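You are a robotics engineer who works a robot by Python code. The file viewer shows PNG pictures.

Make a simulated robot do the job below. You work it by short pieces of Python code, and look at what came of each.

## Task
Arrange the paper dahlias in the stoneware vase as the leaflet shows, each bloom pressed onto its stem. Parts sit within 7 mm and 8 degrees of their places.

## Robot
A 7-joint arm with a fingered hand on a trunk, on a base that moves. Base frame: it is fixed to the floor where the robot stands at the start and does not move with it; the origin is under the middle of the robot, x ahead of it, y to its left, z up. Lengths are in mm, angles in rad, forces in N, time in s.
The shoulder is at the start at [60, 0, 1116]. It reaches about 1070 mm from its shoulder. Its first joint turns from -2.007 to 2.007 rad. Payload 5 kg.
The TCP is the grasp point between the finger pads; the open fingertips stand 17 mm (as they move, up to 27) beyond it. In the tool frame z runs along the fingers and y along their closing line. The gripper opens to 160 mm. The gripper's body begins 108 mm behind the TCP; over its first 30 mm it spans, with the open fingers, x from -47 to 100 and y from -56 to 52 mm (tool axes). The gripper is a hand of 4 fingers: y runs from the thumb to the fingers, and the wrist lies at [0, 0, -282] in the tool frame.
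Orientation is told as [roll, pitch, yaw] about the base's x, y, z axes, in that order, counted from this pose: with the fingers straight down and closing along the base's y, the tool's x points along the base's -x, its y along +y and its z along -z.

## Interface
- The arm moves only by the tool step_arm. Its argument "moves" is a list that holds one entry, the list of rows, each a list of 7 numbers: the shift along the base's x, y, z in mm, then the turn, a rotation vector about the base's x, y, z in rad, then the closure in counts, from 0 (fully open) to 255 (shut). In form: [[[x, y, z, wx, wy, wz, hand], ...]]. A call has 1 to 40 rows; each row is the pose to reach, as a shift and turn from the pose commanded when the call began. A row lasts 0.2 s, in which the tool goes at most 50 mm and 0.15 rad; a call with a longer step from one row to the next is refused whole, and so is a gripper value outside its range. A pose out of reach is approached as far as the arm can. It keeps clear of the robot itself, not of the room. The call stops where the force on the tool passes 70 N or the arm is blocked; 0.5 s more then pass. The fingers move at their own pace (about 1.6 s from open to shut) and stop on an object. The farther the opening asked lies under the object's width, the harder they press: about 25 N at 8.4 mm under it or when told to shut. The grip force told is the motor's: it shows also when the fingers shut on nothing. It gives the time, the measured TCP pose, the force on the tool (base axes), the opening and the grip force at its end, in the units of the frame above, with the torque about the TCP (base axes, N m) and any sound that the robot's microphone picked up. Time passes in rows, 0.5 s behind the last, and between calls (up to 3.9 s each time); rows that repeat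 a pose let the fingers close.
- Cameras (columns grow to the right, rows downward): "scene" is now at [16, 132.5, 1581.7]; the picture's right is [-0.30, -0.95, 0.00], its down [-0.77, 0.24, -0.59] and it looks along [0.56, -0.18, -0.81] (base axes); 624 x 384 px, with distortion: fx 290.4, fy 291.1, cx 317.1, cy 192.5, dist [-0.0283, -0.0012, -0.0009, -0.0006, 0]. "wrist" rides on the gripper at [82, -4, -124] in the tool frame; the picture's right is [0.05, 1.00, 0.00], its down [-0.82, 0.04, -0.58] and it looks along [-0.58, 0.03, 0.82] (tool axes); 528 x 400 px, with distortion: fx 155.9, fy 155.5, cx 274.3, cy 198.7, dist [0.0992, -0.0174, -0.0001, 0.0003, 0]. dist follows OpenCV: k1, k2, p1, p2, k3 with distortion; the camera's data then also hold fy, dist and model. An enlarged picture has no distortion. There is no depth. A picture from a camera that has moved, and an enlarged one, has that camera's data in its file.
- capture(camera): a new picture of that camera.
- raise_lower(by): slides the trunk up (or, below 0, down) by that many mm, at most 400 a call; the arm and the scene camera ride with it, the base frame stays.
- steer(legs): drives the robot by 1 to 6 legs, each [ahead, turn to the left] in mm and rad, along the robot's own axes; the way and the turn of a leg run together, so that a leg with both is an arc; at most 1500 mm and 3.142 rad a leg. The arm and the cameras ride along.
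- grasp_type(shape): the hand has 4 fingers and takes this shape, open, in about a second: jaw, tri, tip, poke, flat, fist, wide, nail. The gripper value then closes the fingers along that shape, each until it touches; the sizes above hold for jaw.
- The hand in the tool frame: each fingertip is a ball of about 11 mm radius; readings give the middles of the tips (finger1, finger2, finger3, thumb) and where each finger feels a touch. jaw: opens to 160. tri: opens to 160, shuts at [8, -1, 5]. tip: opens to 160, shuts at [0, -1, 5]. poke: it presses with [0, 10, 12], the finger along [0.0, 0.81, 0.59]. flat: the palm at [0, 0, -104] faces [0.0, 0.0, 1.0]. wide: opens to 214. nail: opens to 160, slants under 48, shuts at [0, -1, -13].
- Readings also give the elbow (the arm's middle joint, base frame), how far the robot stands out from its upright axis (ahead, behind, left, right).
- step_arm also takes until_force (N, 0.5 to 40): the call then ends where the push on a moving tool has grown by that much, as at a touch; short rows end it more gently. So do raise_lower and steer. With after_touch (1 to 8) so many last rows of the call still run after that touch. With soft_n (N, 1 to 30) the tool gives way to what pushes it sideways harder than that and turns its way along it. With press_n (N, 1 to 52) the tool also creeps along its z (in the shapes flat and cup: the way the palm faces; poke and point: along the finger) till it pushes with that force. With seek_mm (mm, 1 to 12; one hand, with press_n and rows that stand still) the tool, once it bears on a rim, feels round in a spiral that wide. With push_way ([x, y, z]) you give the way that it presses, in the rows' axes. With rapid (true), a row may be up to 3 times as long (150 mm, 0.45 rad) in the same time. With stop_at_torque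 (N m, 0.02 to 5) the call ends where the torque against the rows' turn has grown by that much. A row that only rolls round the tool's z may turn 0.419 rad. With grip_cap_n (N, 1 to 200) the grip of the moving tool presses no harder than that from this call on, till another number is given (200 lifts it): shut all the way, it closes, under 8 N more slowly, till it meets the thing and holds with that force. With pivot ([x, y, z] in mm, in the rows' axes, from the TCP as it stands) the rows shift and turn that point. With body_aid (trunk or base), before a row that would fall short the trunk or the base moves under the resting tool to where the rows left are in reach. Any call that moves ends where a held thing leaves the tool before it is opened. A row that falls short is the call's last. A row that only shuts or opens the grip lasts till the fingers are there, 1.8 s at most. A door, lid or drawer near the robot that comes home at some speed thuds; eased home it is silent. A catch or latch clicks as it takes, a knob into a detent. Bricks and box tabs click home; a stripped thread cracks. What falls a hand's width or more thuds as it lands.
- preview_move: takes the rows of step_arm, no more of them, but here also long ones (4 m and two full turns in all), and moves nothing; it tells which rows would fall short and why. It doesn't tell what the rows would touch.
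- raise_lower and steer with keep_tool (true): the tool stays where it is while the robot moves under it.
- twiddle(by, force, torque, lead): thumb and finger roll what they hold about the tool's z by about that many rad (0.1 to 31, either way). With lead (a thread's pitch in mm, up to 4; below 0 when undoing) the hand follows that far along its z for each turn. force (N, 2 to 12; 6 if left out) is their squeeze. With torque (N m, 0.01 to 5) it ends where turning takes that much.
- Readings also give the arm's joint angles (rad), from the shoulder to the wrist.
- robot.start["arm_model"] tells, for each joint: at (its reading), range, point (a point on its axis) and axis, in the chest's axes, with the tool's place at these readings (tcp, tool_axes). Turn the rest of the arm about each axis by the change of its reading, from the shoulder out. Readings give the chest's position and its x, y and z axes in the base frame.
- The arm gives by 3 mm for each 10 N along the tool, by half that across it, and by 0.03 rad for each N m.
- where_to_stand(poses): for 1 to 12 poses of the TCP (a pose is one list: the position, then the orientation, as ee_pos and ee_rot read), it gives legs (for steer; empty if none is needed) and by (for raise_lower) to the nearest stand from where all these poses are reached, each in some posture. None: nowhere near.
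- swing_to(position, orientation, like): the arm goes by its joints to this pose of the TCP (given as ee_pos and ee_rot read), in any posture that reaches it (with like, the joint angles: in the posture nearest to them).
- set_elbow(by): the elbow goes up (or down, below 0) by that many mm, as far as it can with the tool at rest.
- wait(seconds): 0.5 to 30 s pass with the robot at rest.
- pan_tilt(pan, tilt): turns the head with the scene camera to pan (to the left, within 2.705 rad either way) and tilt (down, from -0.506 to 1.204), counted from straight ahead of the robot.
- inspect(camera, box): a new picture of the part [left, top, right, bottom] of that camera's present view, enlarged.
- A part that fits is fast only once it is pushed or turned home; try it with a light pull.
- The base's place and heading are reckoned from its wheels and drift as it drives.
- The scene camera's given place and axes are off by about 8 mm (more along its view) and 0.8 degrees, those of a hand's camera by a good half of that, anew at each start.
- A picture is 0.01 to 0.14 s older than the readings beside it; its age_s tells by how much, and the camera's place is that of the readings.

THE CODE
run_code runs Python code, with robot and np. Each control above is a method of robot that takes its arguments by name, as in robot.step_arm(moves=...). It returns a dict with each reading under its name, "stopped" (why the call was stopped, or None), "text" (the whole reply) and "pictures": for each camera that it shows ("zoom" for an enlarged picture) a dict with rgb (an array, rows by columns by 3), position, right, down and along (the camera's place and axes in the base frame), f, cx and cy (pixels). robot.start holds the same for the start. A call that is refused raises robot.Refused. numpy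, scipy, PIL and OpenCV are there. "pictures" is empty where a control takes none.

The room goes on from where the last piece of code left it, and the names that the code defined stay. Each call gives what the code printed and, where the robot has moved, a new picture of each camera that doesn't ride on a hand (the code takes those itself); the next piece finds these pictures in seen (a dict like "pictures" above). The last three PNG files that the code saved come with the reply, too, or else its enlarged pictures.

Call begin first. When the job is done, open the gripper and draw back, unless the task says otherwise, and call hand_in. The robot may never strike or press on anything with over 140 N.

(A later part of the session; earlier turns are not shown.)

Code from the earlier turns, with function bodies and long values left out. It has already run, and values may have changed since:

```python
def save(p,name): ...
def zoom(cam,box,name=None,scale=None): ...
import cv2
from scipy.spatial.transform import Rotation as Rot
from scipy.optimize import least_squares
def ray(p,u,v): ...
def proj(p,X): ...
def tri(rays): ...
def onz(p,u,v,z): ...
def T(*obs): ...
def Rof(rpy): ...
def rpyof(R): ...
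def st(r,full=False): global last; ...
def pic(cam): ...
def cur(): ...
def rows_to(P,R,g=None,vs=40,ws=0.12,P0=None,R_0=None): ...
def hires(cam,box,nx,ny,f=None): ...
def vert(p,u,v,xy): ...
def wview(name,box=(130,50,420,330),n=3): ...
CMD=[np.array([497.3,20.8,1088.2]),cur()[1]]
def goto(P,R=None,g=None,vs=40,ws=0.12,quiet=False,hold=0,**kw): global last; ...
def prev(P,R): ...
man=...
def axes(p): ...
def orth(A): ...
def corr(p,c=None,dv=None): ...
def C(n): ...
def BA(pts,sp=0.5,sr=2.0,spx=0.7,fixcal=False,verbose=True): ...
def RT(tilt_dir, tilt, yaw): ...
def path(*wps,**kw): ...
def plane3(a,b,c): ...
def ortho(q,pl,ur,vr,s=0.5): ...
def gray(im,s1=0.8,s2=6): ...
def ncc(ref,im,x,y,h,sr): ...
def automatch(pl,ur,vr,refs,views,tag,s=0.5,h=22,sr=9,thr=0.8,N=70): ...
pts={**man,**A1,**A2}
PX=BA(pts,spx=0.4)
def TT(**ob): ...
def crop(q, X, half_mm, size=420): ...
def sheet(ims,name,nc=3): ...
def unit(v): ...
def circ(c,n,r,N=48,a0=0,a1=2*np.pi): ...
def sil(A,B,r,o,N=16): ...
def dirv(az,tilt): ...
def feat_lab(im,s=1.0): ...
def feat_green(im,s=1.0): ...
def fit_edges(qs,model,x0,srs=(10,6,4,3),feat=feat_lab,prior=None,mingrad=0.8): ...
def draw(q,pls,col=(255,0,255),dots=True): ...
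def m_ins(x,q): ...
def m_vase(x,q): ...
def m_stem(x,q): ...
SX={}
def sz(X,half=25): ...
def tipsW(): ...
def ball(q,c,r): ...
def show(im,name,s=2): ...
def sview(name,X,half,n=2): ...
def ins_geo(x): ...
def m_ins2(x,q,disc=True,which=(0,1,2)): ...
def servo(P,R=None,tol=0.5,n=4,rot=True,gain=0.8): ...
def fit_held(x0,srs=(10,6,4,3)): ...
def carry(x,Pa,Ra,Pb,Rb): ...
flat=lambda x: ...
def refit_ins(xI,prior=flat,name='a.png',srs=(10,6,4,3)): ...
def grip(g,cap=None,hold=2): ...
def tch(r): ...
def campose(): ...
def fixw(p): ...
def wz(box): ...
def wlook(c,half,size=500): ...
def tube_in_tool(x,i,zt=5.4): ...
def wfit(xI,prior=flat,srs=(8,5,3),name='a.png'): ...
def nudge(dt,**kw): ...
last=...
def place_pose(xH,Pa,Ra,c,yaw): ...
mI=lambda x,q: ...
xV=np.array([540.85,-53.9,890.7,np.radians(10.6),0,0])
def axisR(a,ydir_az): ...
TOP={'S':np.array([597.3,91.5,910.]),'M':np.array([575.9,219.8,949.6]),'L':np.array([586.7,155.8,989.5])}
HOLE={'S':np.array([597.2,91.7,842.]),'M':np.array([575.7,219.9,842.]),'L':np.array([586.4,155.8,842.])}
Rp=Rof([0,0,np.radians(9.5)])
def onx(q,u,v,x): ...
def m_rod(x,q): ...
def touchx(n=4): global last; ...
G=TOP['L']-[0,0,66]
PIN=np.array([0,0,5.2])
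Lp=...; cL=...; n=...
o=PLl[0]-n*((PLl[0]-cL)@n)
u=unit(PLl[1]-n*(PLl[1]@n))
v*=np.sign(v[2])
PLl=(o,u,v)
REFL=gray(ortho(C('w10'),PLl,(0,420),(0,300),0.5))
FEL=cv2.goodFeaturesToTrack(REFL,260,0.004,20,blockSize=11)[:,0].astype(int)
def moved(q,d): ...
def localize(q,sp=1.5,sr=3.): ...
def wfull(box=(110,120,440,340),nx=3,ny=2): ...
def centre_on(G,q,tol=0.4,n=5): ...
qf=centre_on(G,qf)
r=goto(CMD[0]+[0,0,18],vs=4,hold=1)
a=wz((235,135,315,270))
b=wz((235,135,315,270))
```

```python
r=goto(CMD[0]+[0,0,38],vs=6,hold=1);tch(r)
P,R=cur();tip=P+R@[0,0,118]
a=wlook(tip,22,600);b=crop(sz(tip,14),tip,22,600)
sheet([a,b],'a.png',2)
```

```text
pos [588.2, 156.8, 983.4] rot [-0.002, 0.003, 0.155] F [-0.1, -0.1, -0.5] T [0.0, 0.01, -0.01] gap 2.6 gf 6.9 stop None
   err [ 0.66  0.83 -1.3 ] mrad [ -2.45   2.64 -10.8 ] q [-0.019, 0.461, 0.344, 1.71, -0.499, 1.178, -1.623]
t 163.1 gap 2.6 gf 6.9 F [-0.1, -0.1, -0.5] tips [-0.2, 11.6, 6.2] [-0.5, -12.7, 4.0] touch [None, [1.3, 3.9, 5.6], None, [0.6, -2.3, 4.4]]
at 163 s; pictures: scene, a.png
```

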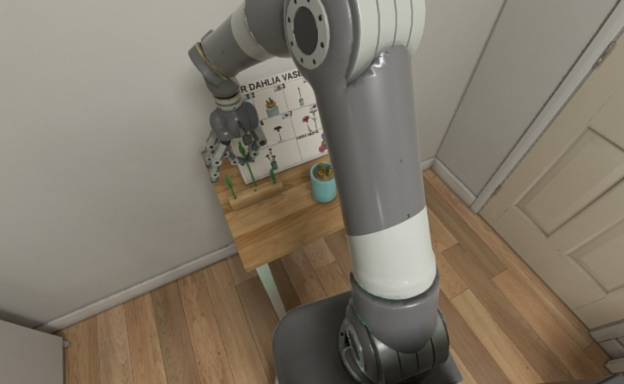

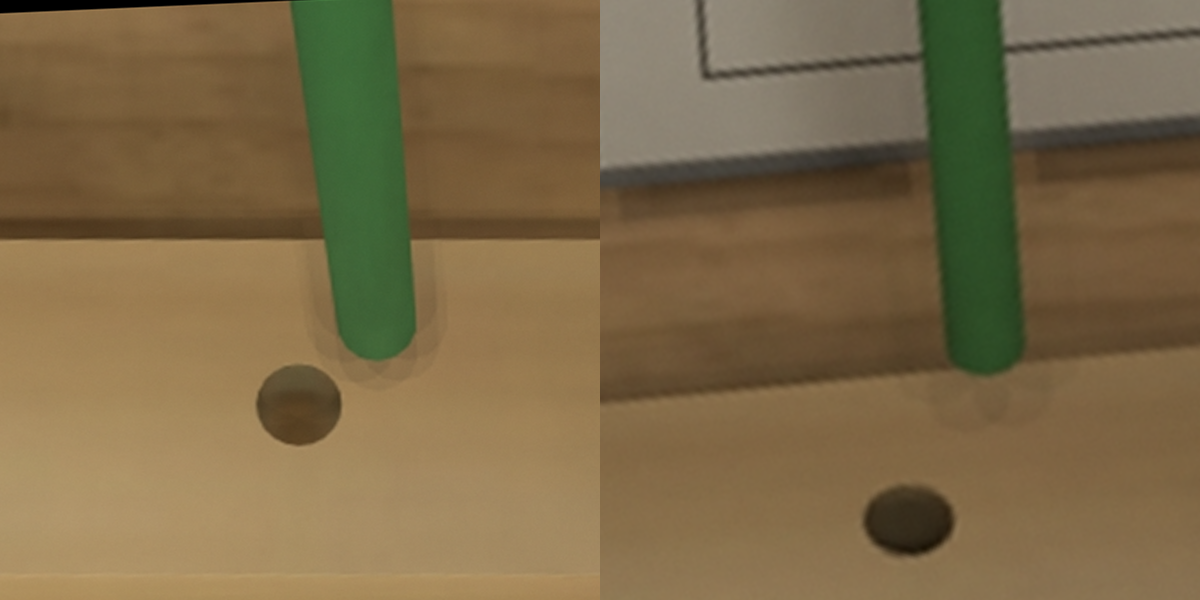

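```python
RS=2.87
def sdir(x): return unit([x[3],x[4],1.])
def endarc(T,a,r,o,N=14,up=False,span=1.25):
    w=o-T;w=unit(w-a*(w@a));s=np.cross(a,w);t=np.linspace(-span,span,N)[:,None]
    return T+r*((-1 if up else 1)*np.cos(t)*w+np.sin(t)*s)
def m_held(L0,L1):
    def m(x,q):
        a=sdir(x);T=x[:3];return sil(T+a*L0,T+a*L1,RS,q['position'],36)+[endarc(T,a,RS,q['position'])]
    return m
def held_guess(q,L):
    # tip from the green blob's far end, at distance L from the pinch
    return None
def fit_stem(qs,x0,L1,srs=(20,10,5,3),pinch=None,Lp=None):
    def pr(x):
        if pinch is None: return [0.]
        a=sdir(x);d=pinch-x[:3];e=np.cross(d,a)/0.4
        return np.r_[e,[0 if Lp is None else (d@a-Lp)/0.3]]
    return fit_edges(qs,m_held(0.5,L1),x0,srs=srs,feat=feat_green,prior=pr,mingrad=1.0)
qf=localize(wfull());P,R=qf['P'],qf['R'];pin=P+R@[0.6,0.9,5.2]
dd=qf['d'];a2=moved(a,dd)
T0,e=tri([ray(a2,377,325),ray(b,386,348)]);print(T0,e,np.linalg.norm(T0-pin))
mid=(T0*0.6+pin*0.4);qa=moved(wlook(mid,45,700),dd);qb=crop(sz(mid,24),mid,55,700)
d=unit(pin-T0);xs=fit_stem([qa,qb],[*T0,d[0]/d[2],d[1]/d[2]],85,pinch=pin)
print(xs,'tool tip',R.T@(xs[:3]-P),'dir',R.T@sdir(xs),'lever',(pin-xs[:3])@sdir(xs))
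sheet([draw(q,m_held(.5,85)(xs,q)) for q in(qa,qb)],'a.png',2)
```

```text
localize n 51 d [-0.27 -0.59 -0.62  1.92 -0.66 -0.92] sd [0.15 0.1  0.17] res 0.18
[588.4  150.28 859.51] [0.12301985318705394, 0.12301985318713987] 118.54568309491225
fit med px 0.39 n 176
[588.29 150.35 860.62  -0.01   0.05] tool tip [ -0.12  -5.84 122.43] dir [ 0.    0.06 -1.  ] lever 117.42877164050758
at 163 s; pictures: a.png
```

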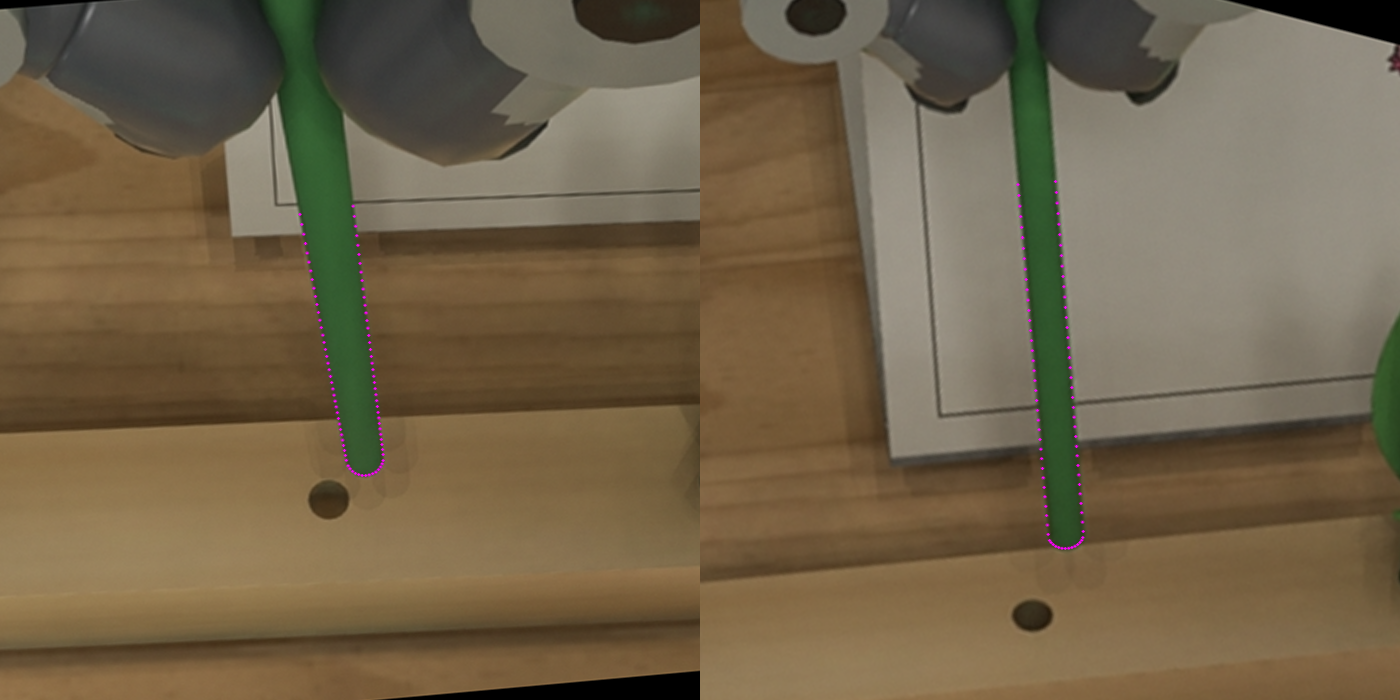

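```python
HT=R.T@(xs[:3]-P);HD=R.T@sdir(xs)
def minrot(a,b):
    w=np.cross(a,b);s=np.linalg.norm(w)
    return Rot.from_rotvec(w/max(s,1e-12)*np.arctan2(s,a@b)).as_matrix()
def pose_for(T,a,Rn):
    Rn=minrot(Rn@HD,a)@Rn;return T-Rn@HT,Rn
mouth,ax=ins_geo(xV)[0][0]
Pt,Rt=pose_for(mouth+15*ax,ax,axisR(ax,xV[3]));print(Pt,rpyof(Rt))
Pu=CMD[0]+[0,0,110]
r=goto(Pu,vs=20,quiet=True);tch(r)
Ph=Pt+[0,0,25];print(prev(Ph,Rt))
r=goto(Ph,Rt,vs=20,ws=0.1,quiet=True);tch(r)
r=goto(Pt,Rt,vs=8,hold=2);tch(r)
def rimmodel(x,q):
    return m_ins2(x,q,disc=False)+[circ(x[:3]+[0,0,14.6],[0,0,1],35.29,64)]
def align(q,srs=(20,12,6,3),sp=1.5):
    d=fit_edges([q],lambda d,q:rimmodel(xV+np.r_[d,0,0,0],q),np.zeros(3),srs=srs,prior=lambda d:d/sp)
    return moved(q,np.r_[-d,0,0,0]),-d
P,R=cur();T=P+R@HT
a=wlook(mouth+10*ax,48,700);b=crop(sz(mouth+10*ax,18),mouth+10*ax,48,700)
a,da=align(a);b,db=align(b);print(da,db)
sheet([draw(q,rimmodel(xV,q)+[circ(T,ax,RS,12)]) for q in(a,b)],'a.png',2)
```

```text
[ 595.19  -43.97 1056.37] [-0.21  0.   -1.39]
t 164.8 gap 2.6 gf 7.0 F [-0.2, -0.5, -0.2] tips [-0.2, 11.6, 6.2] [-0.5, -12.7, 4.0] touch [None, [0.9, 4.1, 6.0], None, [0.1, -2.1, 3.6]]
every row is in reach
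fingertips at the last pose, as now bent (base frame): [[679.0, 2.0, 1057.0], [604.0, -42.0, 1072.0], [690.0, -57.0, 1056.0], [581.0, -46.0, 1080.0]]
t 168.5 gap 2.6 gf 6.9 F [-0.4, -0.1, 0.4] tips [-0.2, 11.6, 6.2] [-0.5, -12.7, 4.0] touch [None, [1.2, 2.4, 4.9], None, [0.0, -2.9, 3.6]]
pos [592.8, -43.0, 1054.5] rot [-0.208, 0.005, -1.391] F [-0.3, -0.3, 0.1] T [0.03, 0.02, 0.02] gap 2.6 gf 6.9 stop None
   err [-2.39  0.97 -1.87] mrad [ 2.26 -0.11 -4.54] q [0.058, 0.478, 0.0, 1.473, -0.552, 1.672, -0.731]
t 169.7 gap 2.6 gf 6.9 F [0.22, -0.19, -0.12] tips [-0.2, 11.6, 6.2] [-0.5, -12.7, 4.0] touch [None, [1.4, 3.7, 4.5], None, [0.0, -3.3, 3.4]]
fit med px 0.73 n 217
fit med px 0.44 n 211
[ 0.83 -0.5  -0.04] [ 1.42 -0.22 -1.16]
at 170 s; pictures: scene, a.png
```

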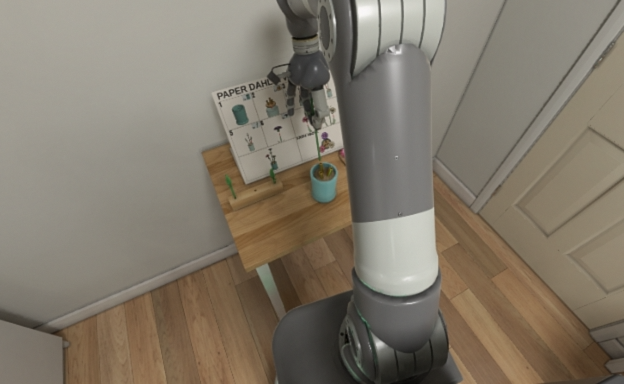

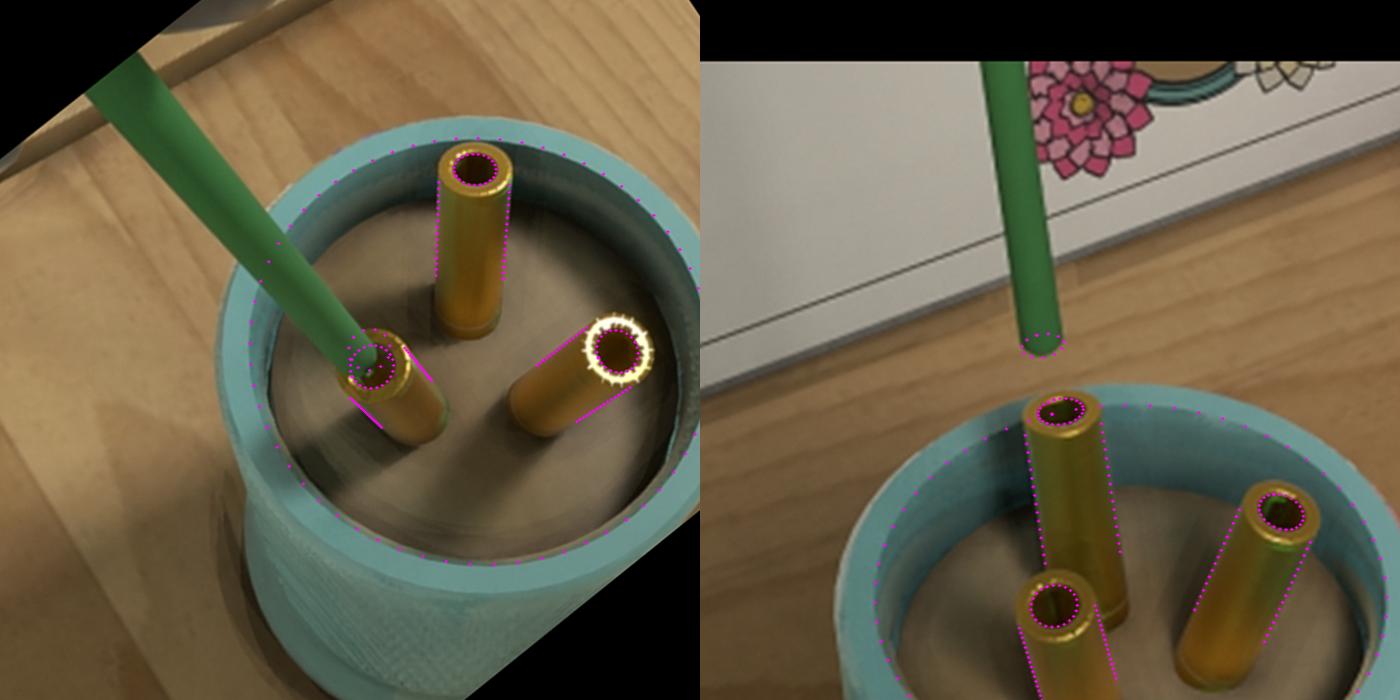

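```python
def meas_stem(i,L1=45,name='a.png',half=48):
    global HT,HD
    mouth,ax=ins_geo(xV)[0][i];c=mouth+6*ax-0.5*(mouth-xV[:3])*[1,1,0]
    a=wlook(c,half,700);b=crop(sz(c,19),c,half,700)
    a,da=align(a);b,db=align(b)
    P,R=a['P'],a['R'];T=P+R@HT;d=R@HD;pin=P+R@PINCH
    x=fit_stem([a,b],[*T,d[0]/d[2],d[1]/d[2]],L1,srs=(16,10,5,3),pinch=pin)
    HT=R.T@(x[:3]-P);HD=R.T@sdir(x)
    e=x[:3]-mouth;h=e@ax;lat=e-h*ax
    print('h %.2f lat'%h,lat,'|%.2f|'%np.linalg.norm(lat),'angle',np.degrees(np.cross(ax,sdir(x))),'HT',HT,'da',da,'db',db)
    if name:
        ims=[]
        for q in(a,b):
            z=crop(q,mouth+4*ax,16,500);ims.append(draw(z,m_held(.5,L1)(x,z)+[circ(mouth,ax,3.14,24)]))
        sheet(ims,name,2)
    return h,lat,sdir(x)
PINCH=np.array([0.6,0.4,5.0])
h,lat,d=meas_stem(0)
goto(CMD[0]-lat-(h-4)*ax,vs=4,hold=2,quiet=True)
h,lat,d=meas_stem(0)
```

```text
fit med px 0.76 n 227
fit med px 0.45 n 222
fit med px 0.74 n 165
h 11.99 lat [ 0.14  1.23 -0.1 ] |1.25| angle [ 0.77 -0.41 -0.18] HT [ -0.02  -4.41 123.29] da [ 0.81 -0.43  0.14] db [ 2.52 -0.45 -2.22]
fit med px 0.76 n 225
fit med px 0.44 n 222
fit med px 0.75 n 176
h 3.47 lat [-0.2   0.77  0.01] |0.80| angle [ 0.42 -0.7  -0.08] HT [  0.01  -4.34 123.72] da [-0.24  0.16 -1.01] db [ 2.15 -0.38 -1.83]
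at 171 s; pictures: scene, a.png
```

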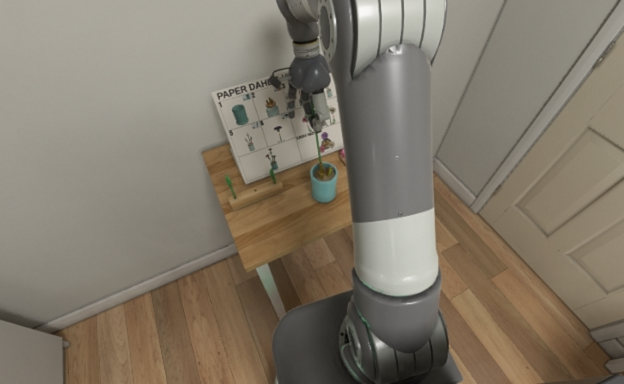

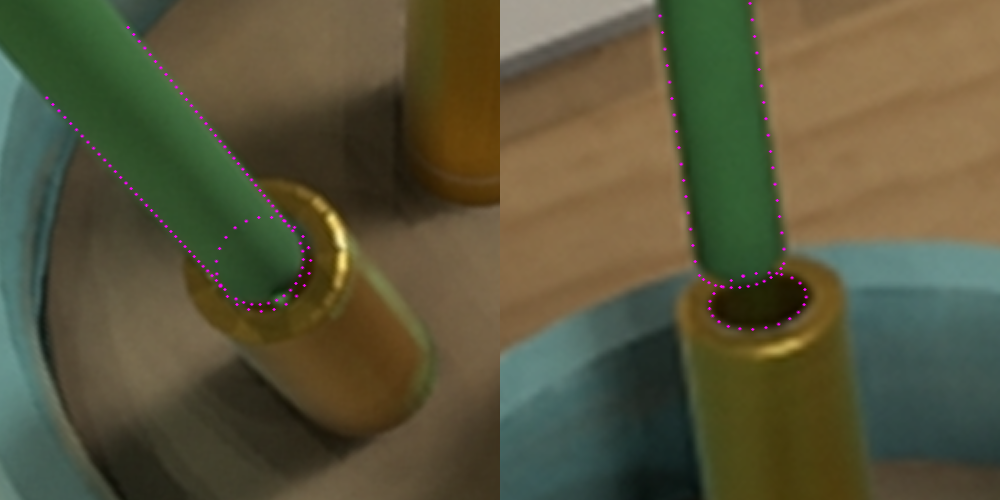

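```python
def trim(i,h,lat,hgoal=2.5,tol=0.35,n=6,**kw):
    mouth,ax=ins_geo(xV)[0][i]
    for k in range(n):
        if np.linalg.norm(lat)<tol:break
        goto(CMD[0]-0.85*lat-(h-hgoal)*ax*(1 if abs(h-hgoal)>1 else 0),vs=4,hold=2,quiet=True)
        h,lat,d=meas_stem(i,**kw)
    return h,lat
import io,contextlib
_fe=fit_edges
def fit_edges(*a,**k):
    with contextlib.redirect_stdout(io.StringIO()): return _fe(*a,**k)
h,lat=trim(0,h,lat)
if np.linalg.norm(lat)<0.5:
    r=goto(CMD[0]-(h+7)*ax,vs=1,until_force=1.5,hold=1);tch(r)
    a=wlook(mouth+4*ax,16,500);b=crop(sz(mouth,12),mouth+4*ax,16,500);sheet([a,b],'b.png',2)
```

```text
h 3.81 lat [ 0.16 -0.86  0.  ] |0.87| angle [ 0.7  -0.68 -0.15] HT [ -0.07  -4.33 123.54] da [ 0.52 -1.19 -0.65] db [ 2.45 -0.61 -2.03]
h 1.90 lat [-0.39 -0.41  0.12] |0.58| angle [ 0.59 -0.68 -0.12] HT [ -0.05  -4.38 123.99] da [-0.31 -0.45 -1.03] db [ 2.58 -0.51 -2.25]
h 2.20 lat [ 0.73 -0.64 -0.16] |0.98| angle [ 0.68 -0.65 -0.15] HT [ -0.02  -4.35 123.98] da [ 0.69 -0.46 -0.19] db [ 2.37 -0.43 -2.04]
h 1.85 lat [ 0.1   0.62 -0.06] |0.63| angle [ 0.35 -0.62 -0.06] HT [ -0.07  -4.4  123.88] da [-0.01 -0.36 -0.72] db [ 2.35 -0.48 -1.97]
h 1.61 lat [-0.01 -0.3   0.02] |0.30| angle [ 0.57 -0.79 -0.11] HT [ -0.11  -4.3  124.06] da [ 0.19 -1.06 -1.19] db [ 2.42 -0.58 -2.08]
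pos [589.6, -45.1, 1038.4] rot [-0.208, 0.005, -1.391] F [0.0, 0.4, 0.2] T [-0.01, 0.04, 0.0] gap 2.3 gf 6.8 stop None
   err [-0.52  0.53 -0.86] mrad [ 2.26 -0.11 -4.54] q [0.061, 0.48, 0.0, 1.517, -0.529, 1.613, -0.707]
t 176.5 gap 2.3 gf 6.8 F [0.0, 0.4, 0.2] tips [-0.2, 11.6, 6.2] [-0.5, -12.7, 4.0] touch [None, [1.5, 3.6, 6.3], None, [0.5, -1.5, 4.3]]
at 177 s; pictures: scene, a.png, b.png
```

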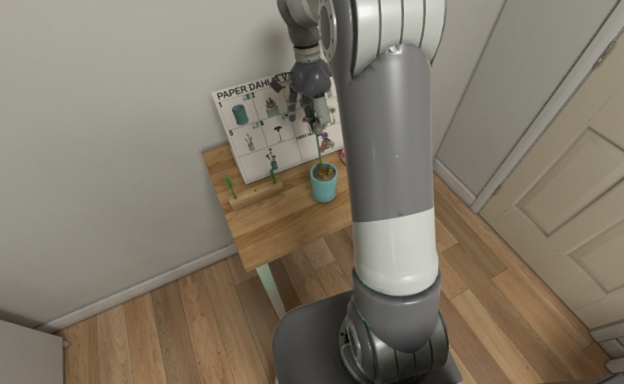

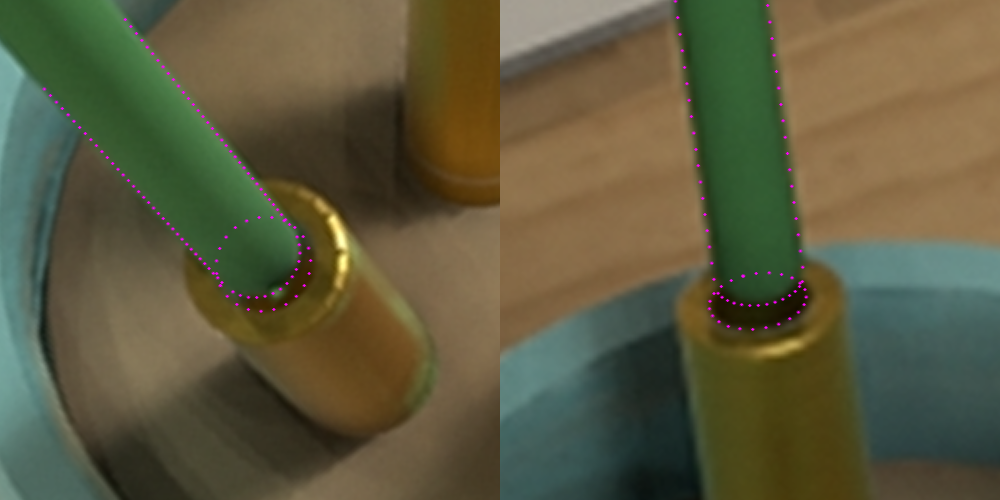

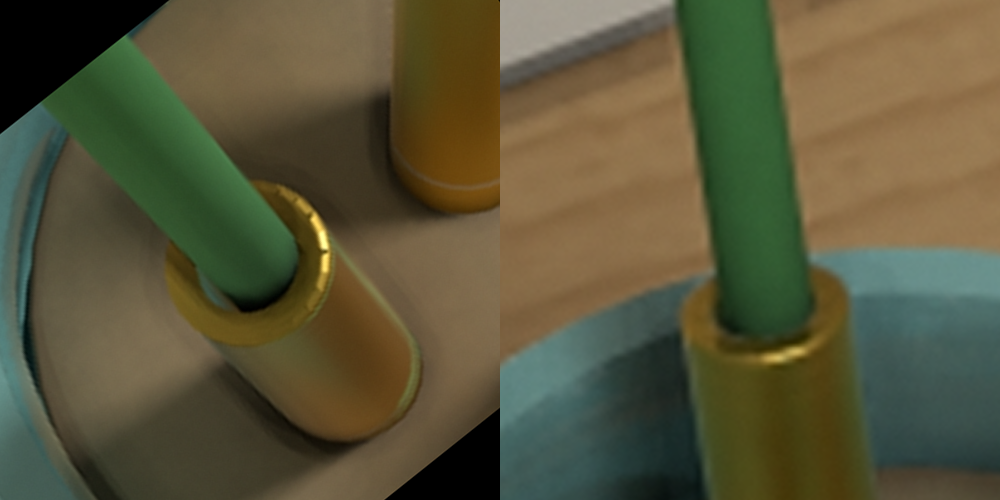

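```python
P7=cur()[0];C7=CMD[0].copy()
r=goto(CMD[0]-32*ax,vs=1.5,until_force=3,hold=1);tch(r)
print('travel',(P7-cur()[0])@ax,'depth approx',7+(P7-cur()[0])@ax);print(r['text'][-400:])
a=wlook(mouth,48,600);b=crop(sz(mouth+20*ax,25),mouth+20*ax,60,600);sheet([a,b],'b.png',2)
```

```text
** CMD reset; stopped in row 20: the force on the tool changed by as much as was asked; the commanded pose now lies on the row's line, as far along as the tool got
pos [582.4, -47.4, 1014.4] rot [-0.208, 0.005, -1.391] F [0.3, -0.3, 0.7] T [0.01, -0.01, -0.03] gap 2.6 gf 7.1 stop stopped in row 20: the force on the tool changed by as much as was asked; the commanded pose now lies on the row's line, as far along as the tool got
   err [ 0.47 -0.24  6.04] mrad [ 2.26 -0.11 -4.54] q [0.066, 0.487, 0.002, 1.573, -0.497, 1.532, -0.674]
t 181.1 gap 2.6 gf 7.1 F [0.3, -0.3, 0.7] tips [-0.2, 11.6, 6.2] [0.1, -12.5, 3.7] touch [None, [0.5, 3.3, 5.9], None, [0.4, -2.1, 3.9]]
travel 25.125184949509617 depth approx 32.12518494950962
t (down, up): [-725.0, 265.0]
robot x, y, heading: [-1.9, 2.1, -0.001]
stands out: [706.0, 302.0, 345.0, 345.0]
chest position: [0.5, -0.6, 1115.1]
chest axes: [[1.0, 0.0, 0.0], [0.0, 1.0, -0.0001], [0.0, 0.0001, 1.0]]
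head pan, tilt: [-0.307, 0.937]
stopped in row 20: the force on the tool changed by as much as was asked; the commanded pose now lies on the row's line, as far along as the tool got
at 181 s; pictures: scene, b.png
```

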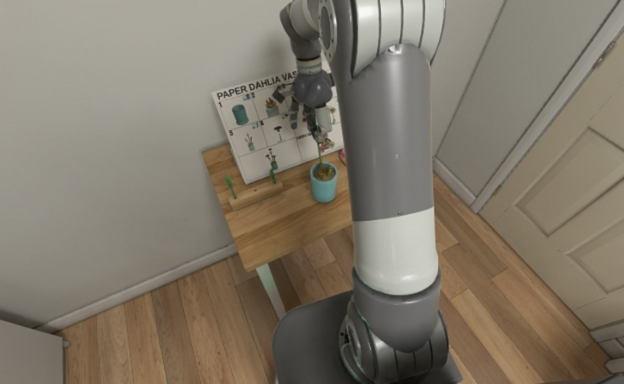

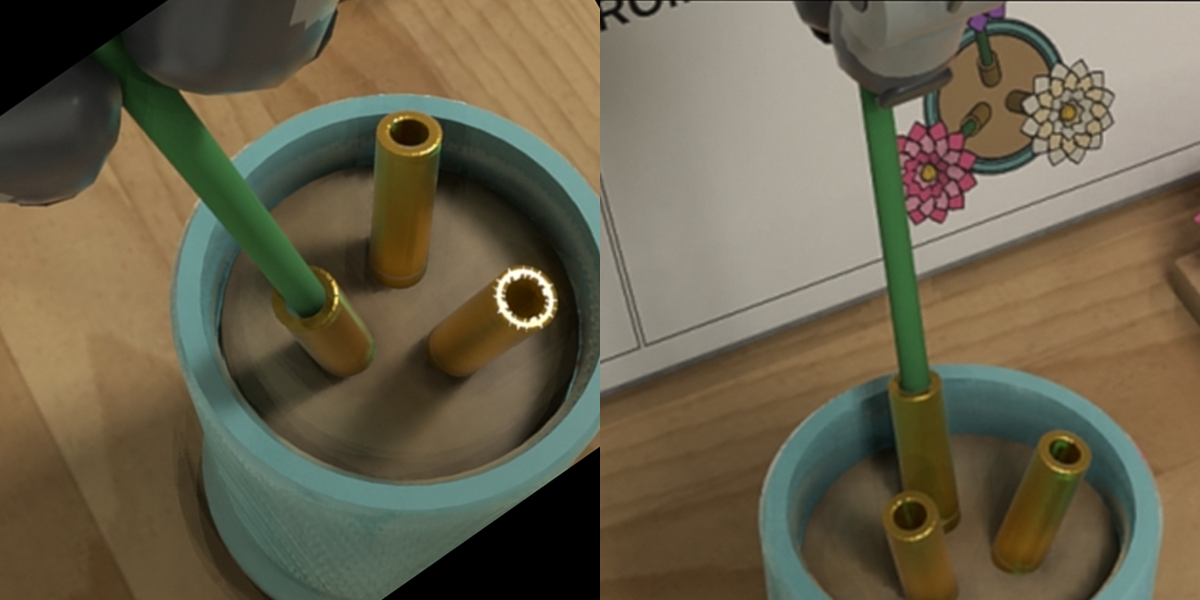

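```python
a0=wz((250,200,300,270))
r=goto(CMD[0]-3*ax,vs=1,hold=3);tch(r)
a1=wz((250,200,300,270))
r=goto(CMD[0]+1.5*ax,vs=1,hold=2);tch(r)
grip(212)
r=goto(CMD[0]+95*ax,vs=10,hold=1,until_force=3)
c=mouth+90*ax
a=wlook(c,60,600);b=crop(sz(c,35),c,100,600);sheet([a,b],'b.png',2);sheet([a0,a1],'a.png',2)
```

```text
pos [583.9, -46.0, 1012.6] rot [-0.206, 0.005, -1.391] F [1.6, 0.2, 4.5] T [0.04, 0.0, 0.0] gap 2.7 gf 7.0 stop None
   err [2.27 1.54 1.1 ] mrad [ 0.36 -1.97 -0.01] q [0.066, 0.487, 0.002, 1.573, -0.496, 1.529, -0.674]
t 182.5 gap 2.7 gf 7.0 F [1.13, 0.09, 4.62] tips [-0.2, 11.6, 6.2] [0.1, -12.5, 3.7] touch [None, [0.6, 4.8, 5.6], None, [0.1, -1.4, 3.8]]
pos [583.4, -45.6, 1013.0] rot [-0.208, 0.005, -1.391] F [0.9, 0.6, 3.6] T [0.0, -0.02, 0.01] gap 2.7 gf 6.7 stop None
   err [1.38 1.87 0.05] mrad [0. 0. 0.] q [0.065, 0.487, 0.002, 1.574, -0.496, 1.529, -0.672]
t 183.4 gap 2.7 gf 6.7 F [1.21, -0.11, 3.27] tips [-0.2, 11.6, 6.2] [0.1, -12.5, 3.7] touch [None, [-0.1, 3.9, 5.5], None, [-0.3, -2.0, 3.8]]
t 185.2 gap 26.7 gf 0.0 F [0.24, 0.08, 0.78] tips [0.0, 23.6, 5.4] [-0.2, -26.5, 4.0] touch None
pos [607.8, -41.1, 1106.3] rot [-0.208, 0.005, -1.391] F [0.1, 0.9, -0.2] T [-0.01, 0.02, -0.01] gap 26.7 gf 0.0 stop None
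   err [1.46 1.82 1.63] mrad [0. 0. 0.] q [0.049, 0.485, -0.005, 1.333, -0.63, 1.852, -0.815]
at 189 s; pictures: scene, b.png, a.png
```

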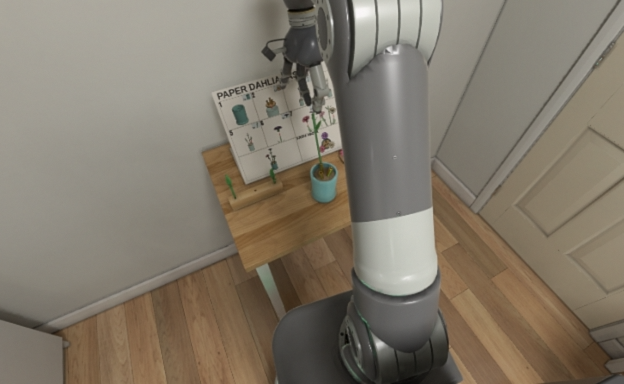

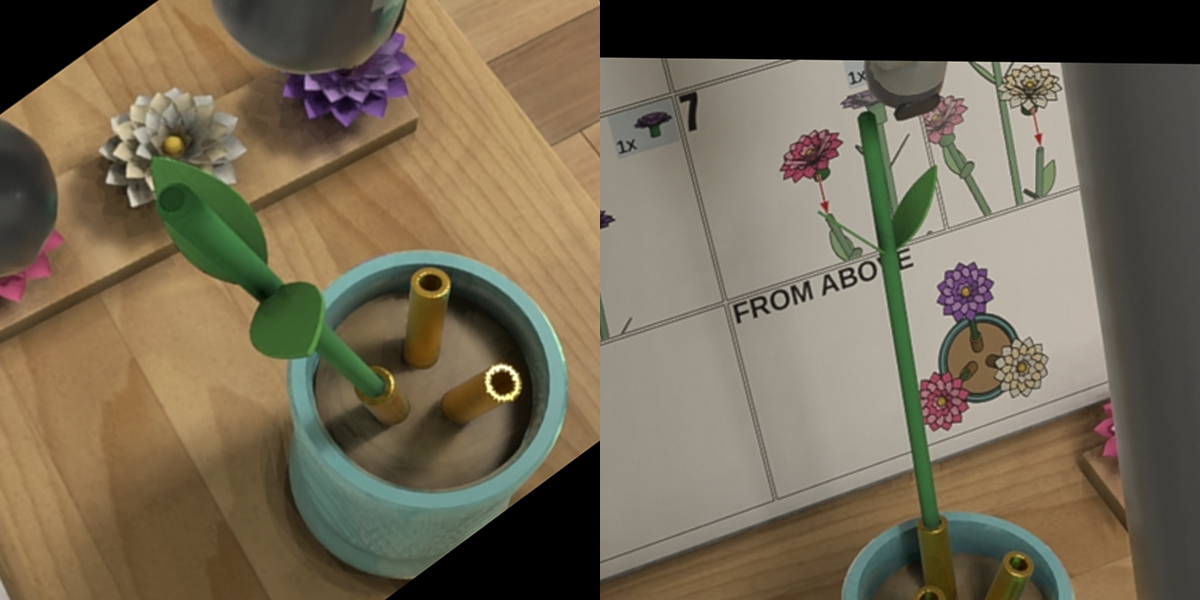

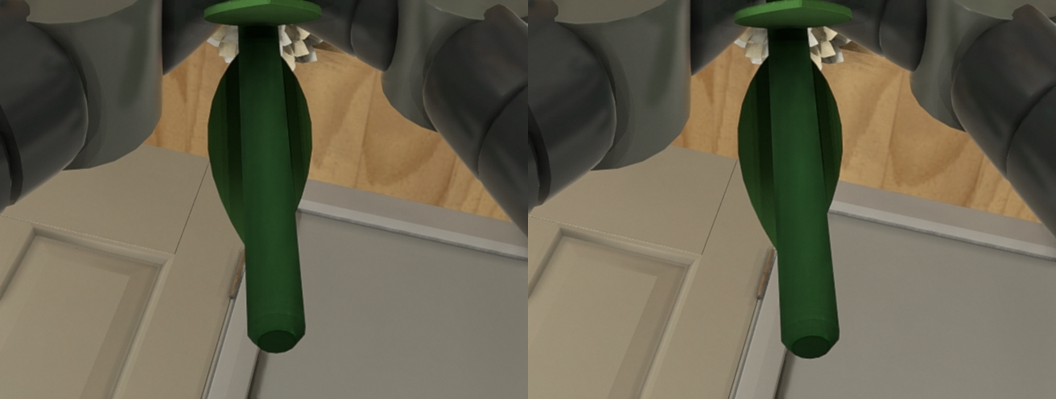

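```python
goto(CMD[0]+[0,0,25],quiet=True)
goto([570,120,1110],Rof([0,0,-0.3]),quiet=True)
goto([576,215,1030],Rp,quiet=True)
G=TOP['M']-[0,0,70];G[:2]=(TOP['M'][:2]+HOLE['M'][:2])/2
goto(TOP['M']+[0,0,22]-Rp@PIN,Rp,hold=2,vs=20,g=214,quiet=True)
qf=localize(wfull())
print('top in tool',qf['R'].T@(TOP['M']-qf['P']))
show(draw(qf,sum([m_stem([*SX[k][:4],RS,SX[k][5]],qf) for k in 'SM'],[])+[circ(HOLE[k],[0,0,1],3.35,16) for k in 'SML']+[circ(TOP[k],[0,0,1],2.,16) for k in 'SM']),'a.png',1)
```

```text
localize n 18 d [ 0.97 -0.5   0.02  0.81  0.43 -2.17] sd [0.23 0.18 0.27] res 0.21
top in tool [ 1.69 -0.82 26.41]
at 195 s; pictures: scene, a.png
```

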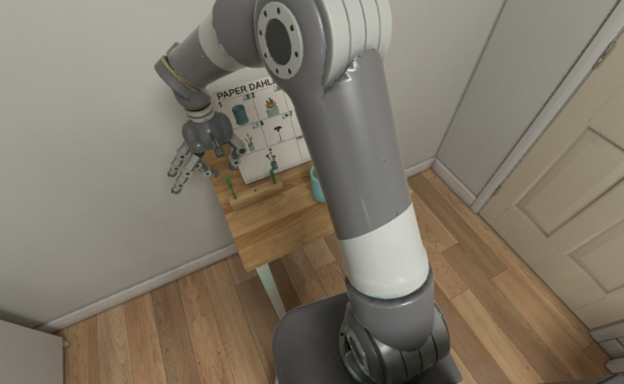

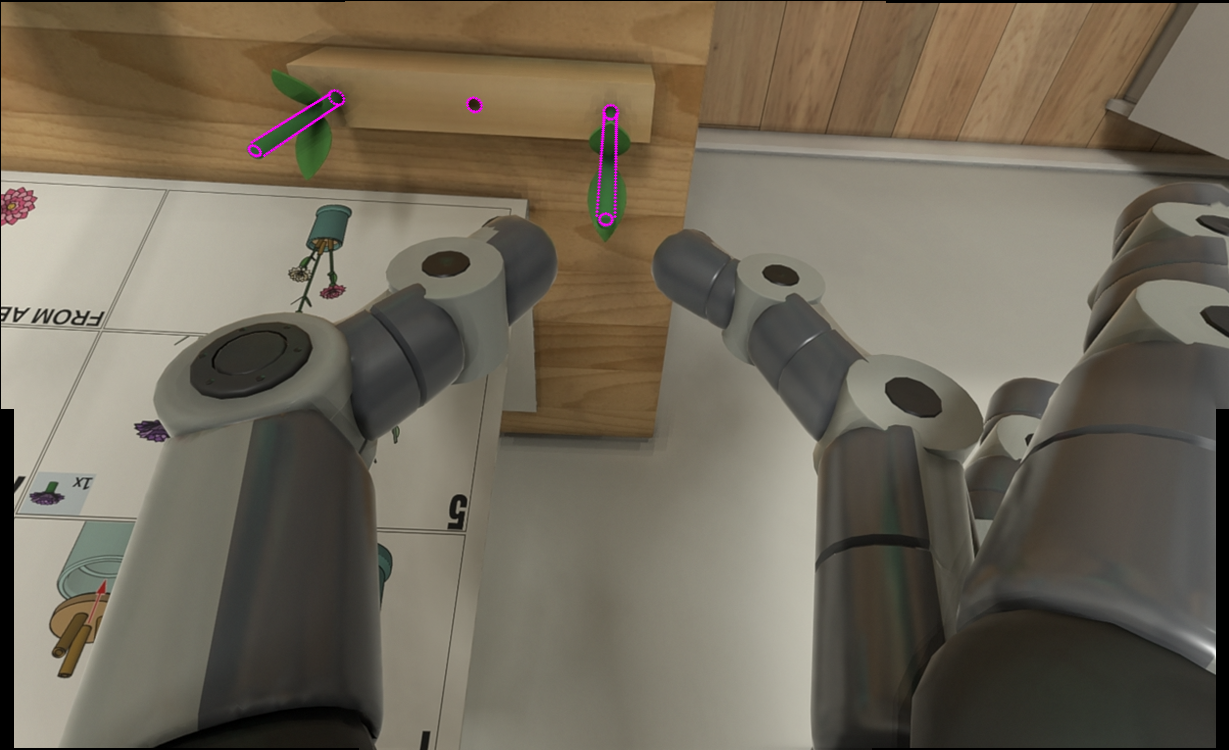

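```python
G=TOP['M']-[0,0,64];G[:2]=(TOP['M'][:2]+HOLE['M'][:2])/2
goto(G-Rp@PIN+[0,0,6],Rp,vs=10,until_force=3,quiet=True)
goto(G-Rp@PIN,Rp,vs=3,hold=2)
qf=localize(wfull());qf=centre_on(G+Rp@[0.3,0,0],qf)
grip(255,7,hold=5);m=touchx()
if m is not None and abs(m[:,0].mean())<0.9:
    r=goto(CMD[0]+[0,0,18],vs=4,hold=1);touchx(3)
show(wz((235,135,315,270)),'a.png',1.5)
```

```text
pos [575.9, 220.8, 890.6] rot [0.001, 0.0, 0.165] F [-0.5, 0.0, 0.3] T [0.01, 0.01, 0.0] gap 26.3 gf 0.1 stop None
   err [ 0.1   0.95 -0.2 ] mrad [ 0.99  0.16 -0.81] q [-0.15, 0.618, 0.328, 1.737, -0.51, 0.967, -1.398]
localize: too few 2
in tool [0.78 0.2  4.83]
localize: too few 2
in tool [-0.07 -0.91  3.81]
t 202.5 gap 2.8 gf 6.9 F [0.11, 0.23, 0.25] tips [0.5, 10.7, 6.3] [0.3, -15.1, 3.5] touch [None, [0.7, 2.3, 6.1], None, [1.9, -3.9, 4.4]]
t 204.6 gap 2.8 gf 6.5 F [-0.13, 0.44, -0.43] tips [0.5, 10.7, 6.3] [0.3, -15.1, 3.5] touch [None, [0.2, 2.1, 6.0], None, [0.1, -3.3, 4.0]]
mean touch [[0.5, 1.9, 6.0], [1.0, -3.8, 3.9]]
pos [575.9, 220.8, 908.3] rot [0.005, 0.002, 0.164] F [-0.2, 0.5, 0.1] T [0.01, 0.01, 0.01] gap 2.8 gf 6.5 stop None
   err [ 0.87  1.08 -0.5 ] mrad [ 4.6   2.79 -1.81] q [-0.145, 0.588, 0.335, 1.73, -0.508, 1.007, -1.419]
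t 207.3 gap 2.8 gf 7.0 F [-0.34, 0.16, 0.37] tips [0.5, 10.7, 6.3] [0.3, -15.1, 3.5] touch [None, [0.7, 2.2, 5.6], None, [0.6, -3.6, 4.5]]
mean touch [[0.8, 2.5, 5.8], [0.8, -3.7, 3.9]]
at 207 s; pictures: scene, a.png
```

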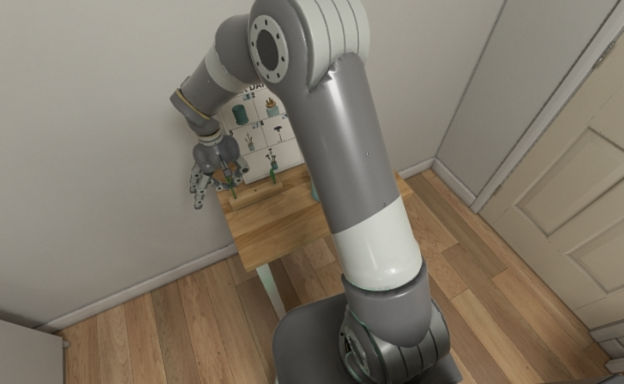

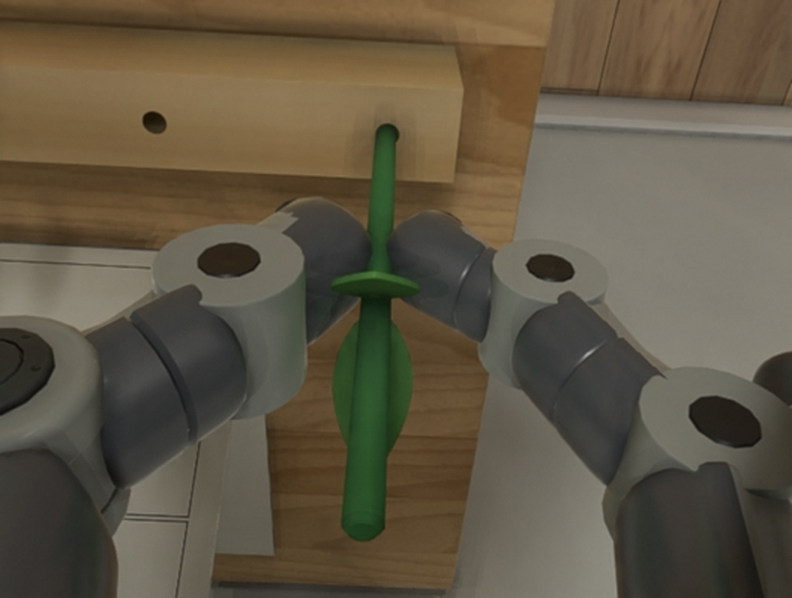

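```python
r=goto(CMD[0]+[0,0,38],vs=6,hold=1);tch(r)
def tip_px(q,T,d):
    # farthest green point along the stem's picture direction
    g=feat_green(q['rgb'])[...,0];hsv=cv2.cvtColor(q['rgb'],cv2.COLOR_RGB2HSV)
    m=((hsv[...,0]>45)&(hsv[...,0]<75)&(hsv[...,1]>80)).astype(np.uint8)
    n,lab,stt,cen=cv2.connectedComponentsWithStats(m);p0,p1=proj(q,[T+d*25,T]);u=unit(p1-p0)
    best=min(range(1,n),key=lambda k:1e9 if stt[k,4]<500 else np.linalg.norm(np.argwhere(lab==k)[:,::-1]-p0,axis=1).min())
    xy=np.argwhere(lab==best)[:,::-1];s=xy@u;rp=RS*q['f']/np.linalg.norm(T-q['position'])
    e=xy[s>s.max()-1.5*rp].mean(0);return e+u*(s.max()-0.85*rp-e@u)
def inhand(lever,L1):
    global HT,HD
    P,R=cur();pin=P+R@PINCH;T=pin+R@[0,0,lever];mid=T*0.65+pin*0.35
    qa=wlook(mid,lever*0.42,700);qb=crop(sz(mid,22),mid,lever*0.55,700);P,R=qa['P'],qa['R'];pin=P+R@PINCH
    o,dv=ray(qa,*tip_px(qa,T,-R[:,2]));bq=(pin-o)@dv;t=bq+np.sqrt(bq*bq-((pin-o)@(pin-o)-lever**2));T0=o+t*dv
    d=unit(pin-T0);x=fit_stem([qa,qb],[*T0,d[0]/d[2],d[1]/d[2]],L1,pinch=pin)
    HT=R.T@(x[:3]-P);HD=R.T@sdir(x);print('HT',HT,'HD',HD,'lever',(pin-x[:3])@sdir(x))
    sheet([draw(q,m_held(.5,L1)(x,q)) for q in(qa,qb)],'a.png',2)
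PINCH=np.array([0.8,-0.6,5.0]);inhand(80,55)
```

```text
pos [575.2, 219.1, 946.3] rot [0.003, 0.002, 0.164] F [-0.6, 0.3, 0.8] T [0.01, 0.01, 0.01] gap 2.7 gf 6.7 stop None
   err [ 0.17 -0.62 -0.5 ] mrad [ 2.63  2.47 -1.81] q [-0.134, 0.531, 0.349, 1.716, -0.51, 1.093, -1.463]
t 209.1 gap 2.7 gf 6.7 F [-0.6, 0.3, 0.8] tips [0.5, 10.7, 6.3] [0.3, -15.1, 3.5] touch [None, [1.3, 1.6, 6.2], None, [0.9, -4.1, 4.6]]
HT [ 0.31 -4.35 85.6 ] HD [-0.02  0.04 -1.  ] lever 80.6519925794061
at 209 s; pictures: scene, a.png
```

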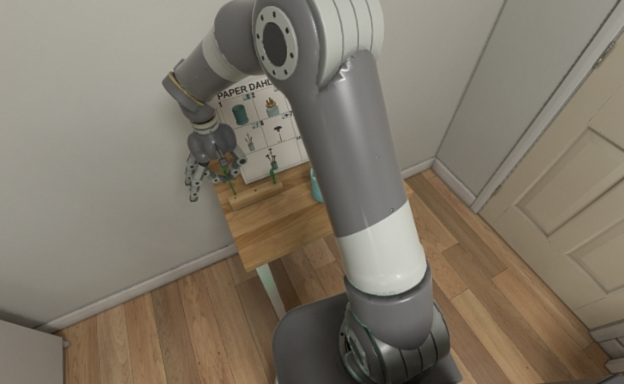

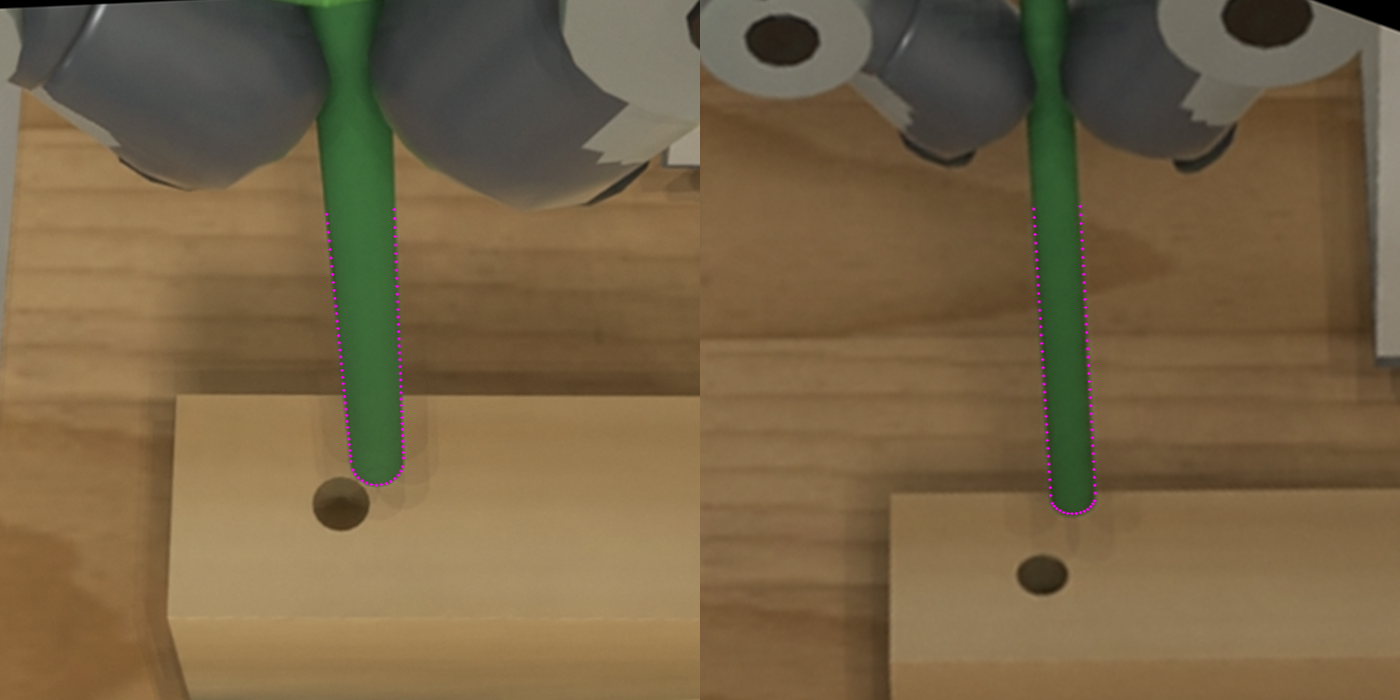

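```python
mouth,ax=ins_geo(xV)[0][1];az=xV[3]+2*np.pi/3
Pt,Rt=pose_for(mouth+14*ax,ax,axisR(ax,az));print(Pt,rpyof(Rt))
r=goto([CMD[0][0],CMD[0][1],1045],vs=20,quiet=True);tch(r)
W1=Pt+[-25,70,28];print(prev(W1,Rt))
r=goto(W1,Rt,vs=20,ws=0.1,quiet=True);tch(r)
r=goto(Pt+15*ax,Rt,vs=15,quiet=True,until_force=4)
r=goto(Pt,Rt,vs=8,hold=2);tch(r)
h,lat,d=meas_stem(1,L1=40)
show(sz(mouth+50*ax,40),'b.png',1.5)
```

```text
[ 509.    -19.23 1019.35] [-0.22 -0.02  0.71]
t 210.6 gap 2.7 gf 7.1 F [0.6, -1.2, -1.2] tips [0.5, 10.7, 6.3] [0.3, -15.1, 3.5] touch [None, [1.2, 2.6, 5.4], None, [1.4, -4.1, 3.9]]
every row is in reach
fingertips at the last pose, as now bent (base frame): [[399.0, 105.0, 1021.0], [479.0, 58.0, 1039.0], [444.0, 144.0, 1023.0], [494.0, 40.0, 1046.0]]
t 213.1 gap 2.1 gf 6.8 F [-0.2, 0.2, -0.7] tips [-0.6, 10.4, 6.7] [-0.1, -13.8, 2.8] touch [None, [1.3, 1.7, 5.5], None, [0.6, -4.0, 5.5]]
pos [510.2, -16.5, 1017.5] rot [-0.226, -0.018, 0.71] F [0.3, -0.8, -0.1] T [0.0, 0.0, -0.03] gap 2.0 gf 6.5 stop None
   err [ 1.2   2.73 -1.85] mrad [-5.09  0.69 -4.09] q [0.169, 0.077, 0.244, 2.142, -0.51, 0.923, -2.276]
t 217.3 gap 2.0 gf 6.5 F [0.27, -0.53, -0.45] tips [0.4, 10.0, 6.3] [0.4, -14.6, 3.6] touch [None, [0.5, 2.0, 4.9], None, [0.7, -4.5, 4.6]]
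h 6.37 lat [ 1.94  1.9  -0.05] |2.71| angle [-0.36 -4.77  0.91] HT [-0.34 -4.26 91.05] da [ 0.87 -0.42 -0.93] db [ 1.67 -0.12 -1.1 ]
at 217 s; pictures: scene, a.png, b.png
```

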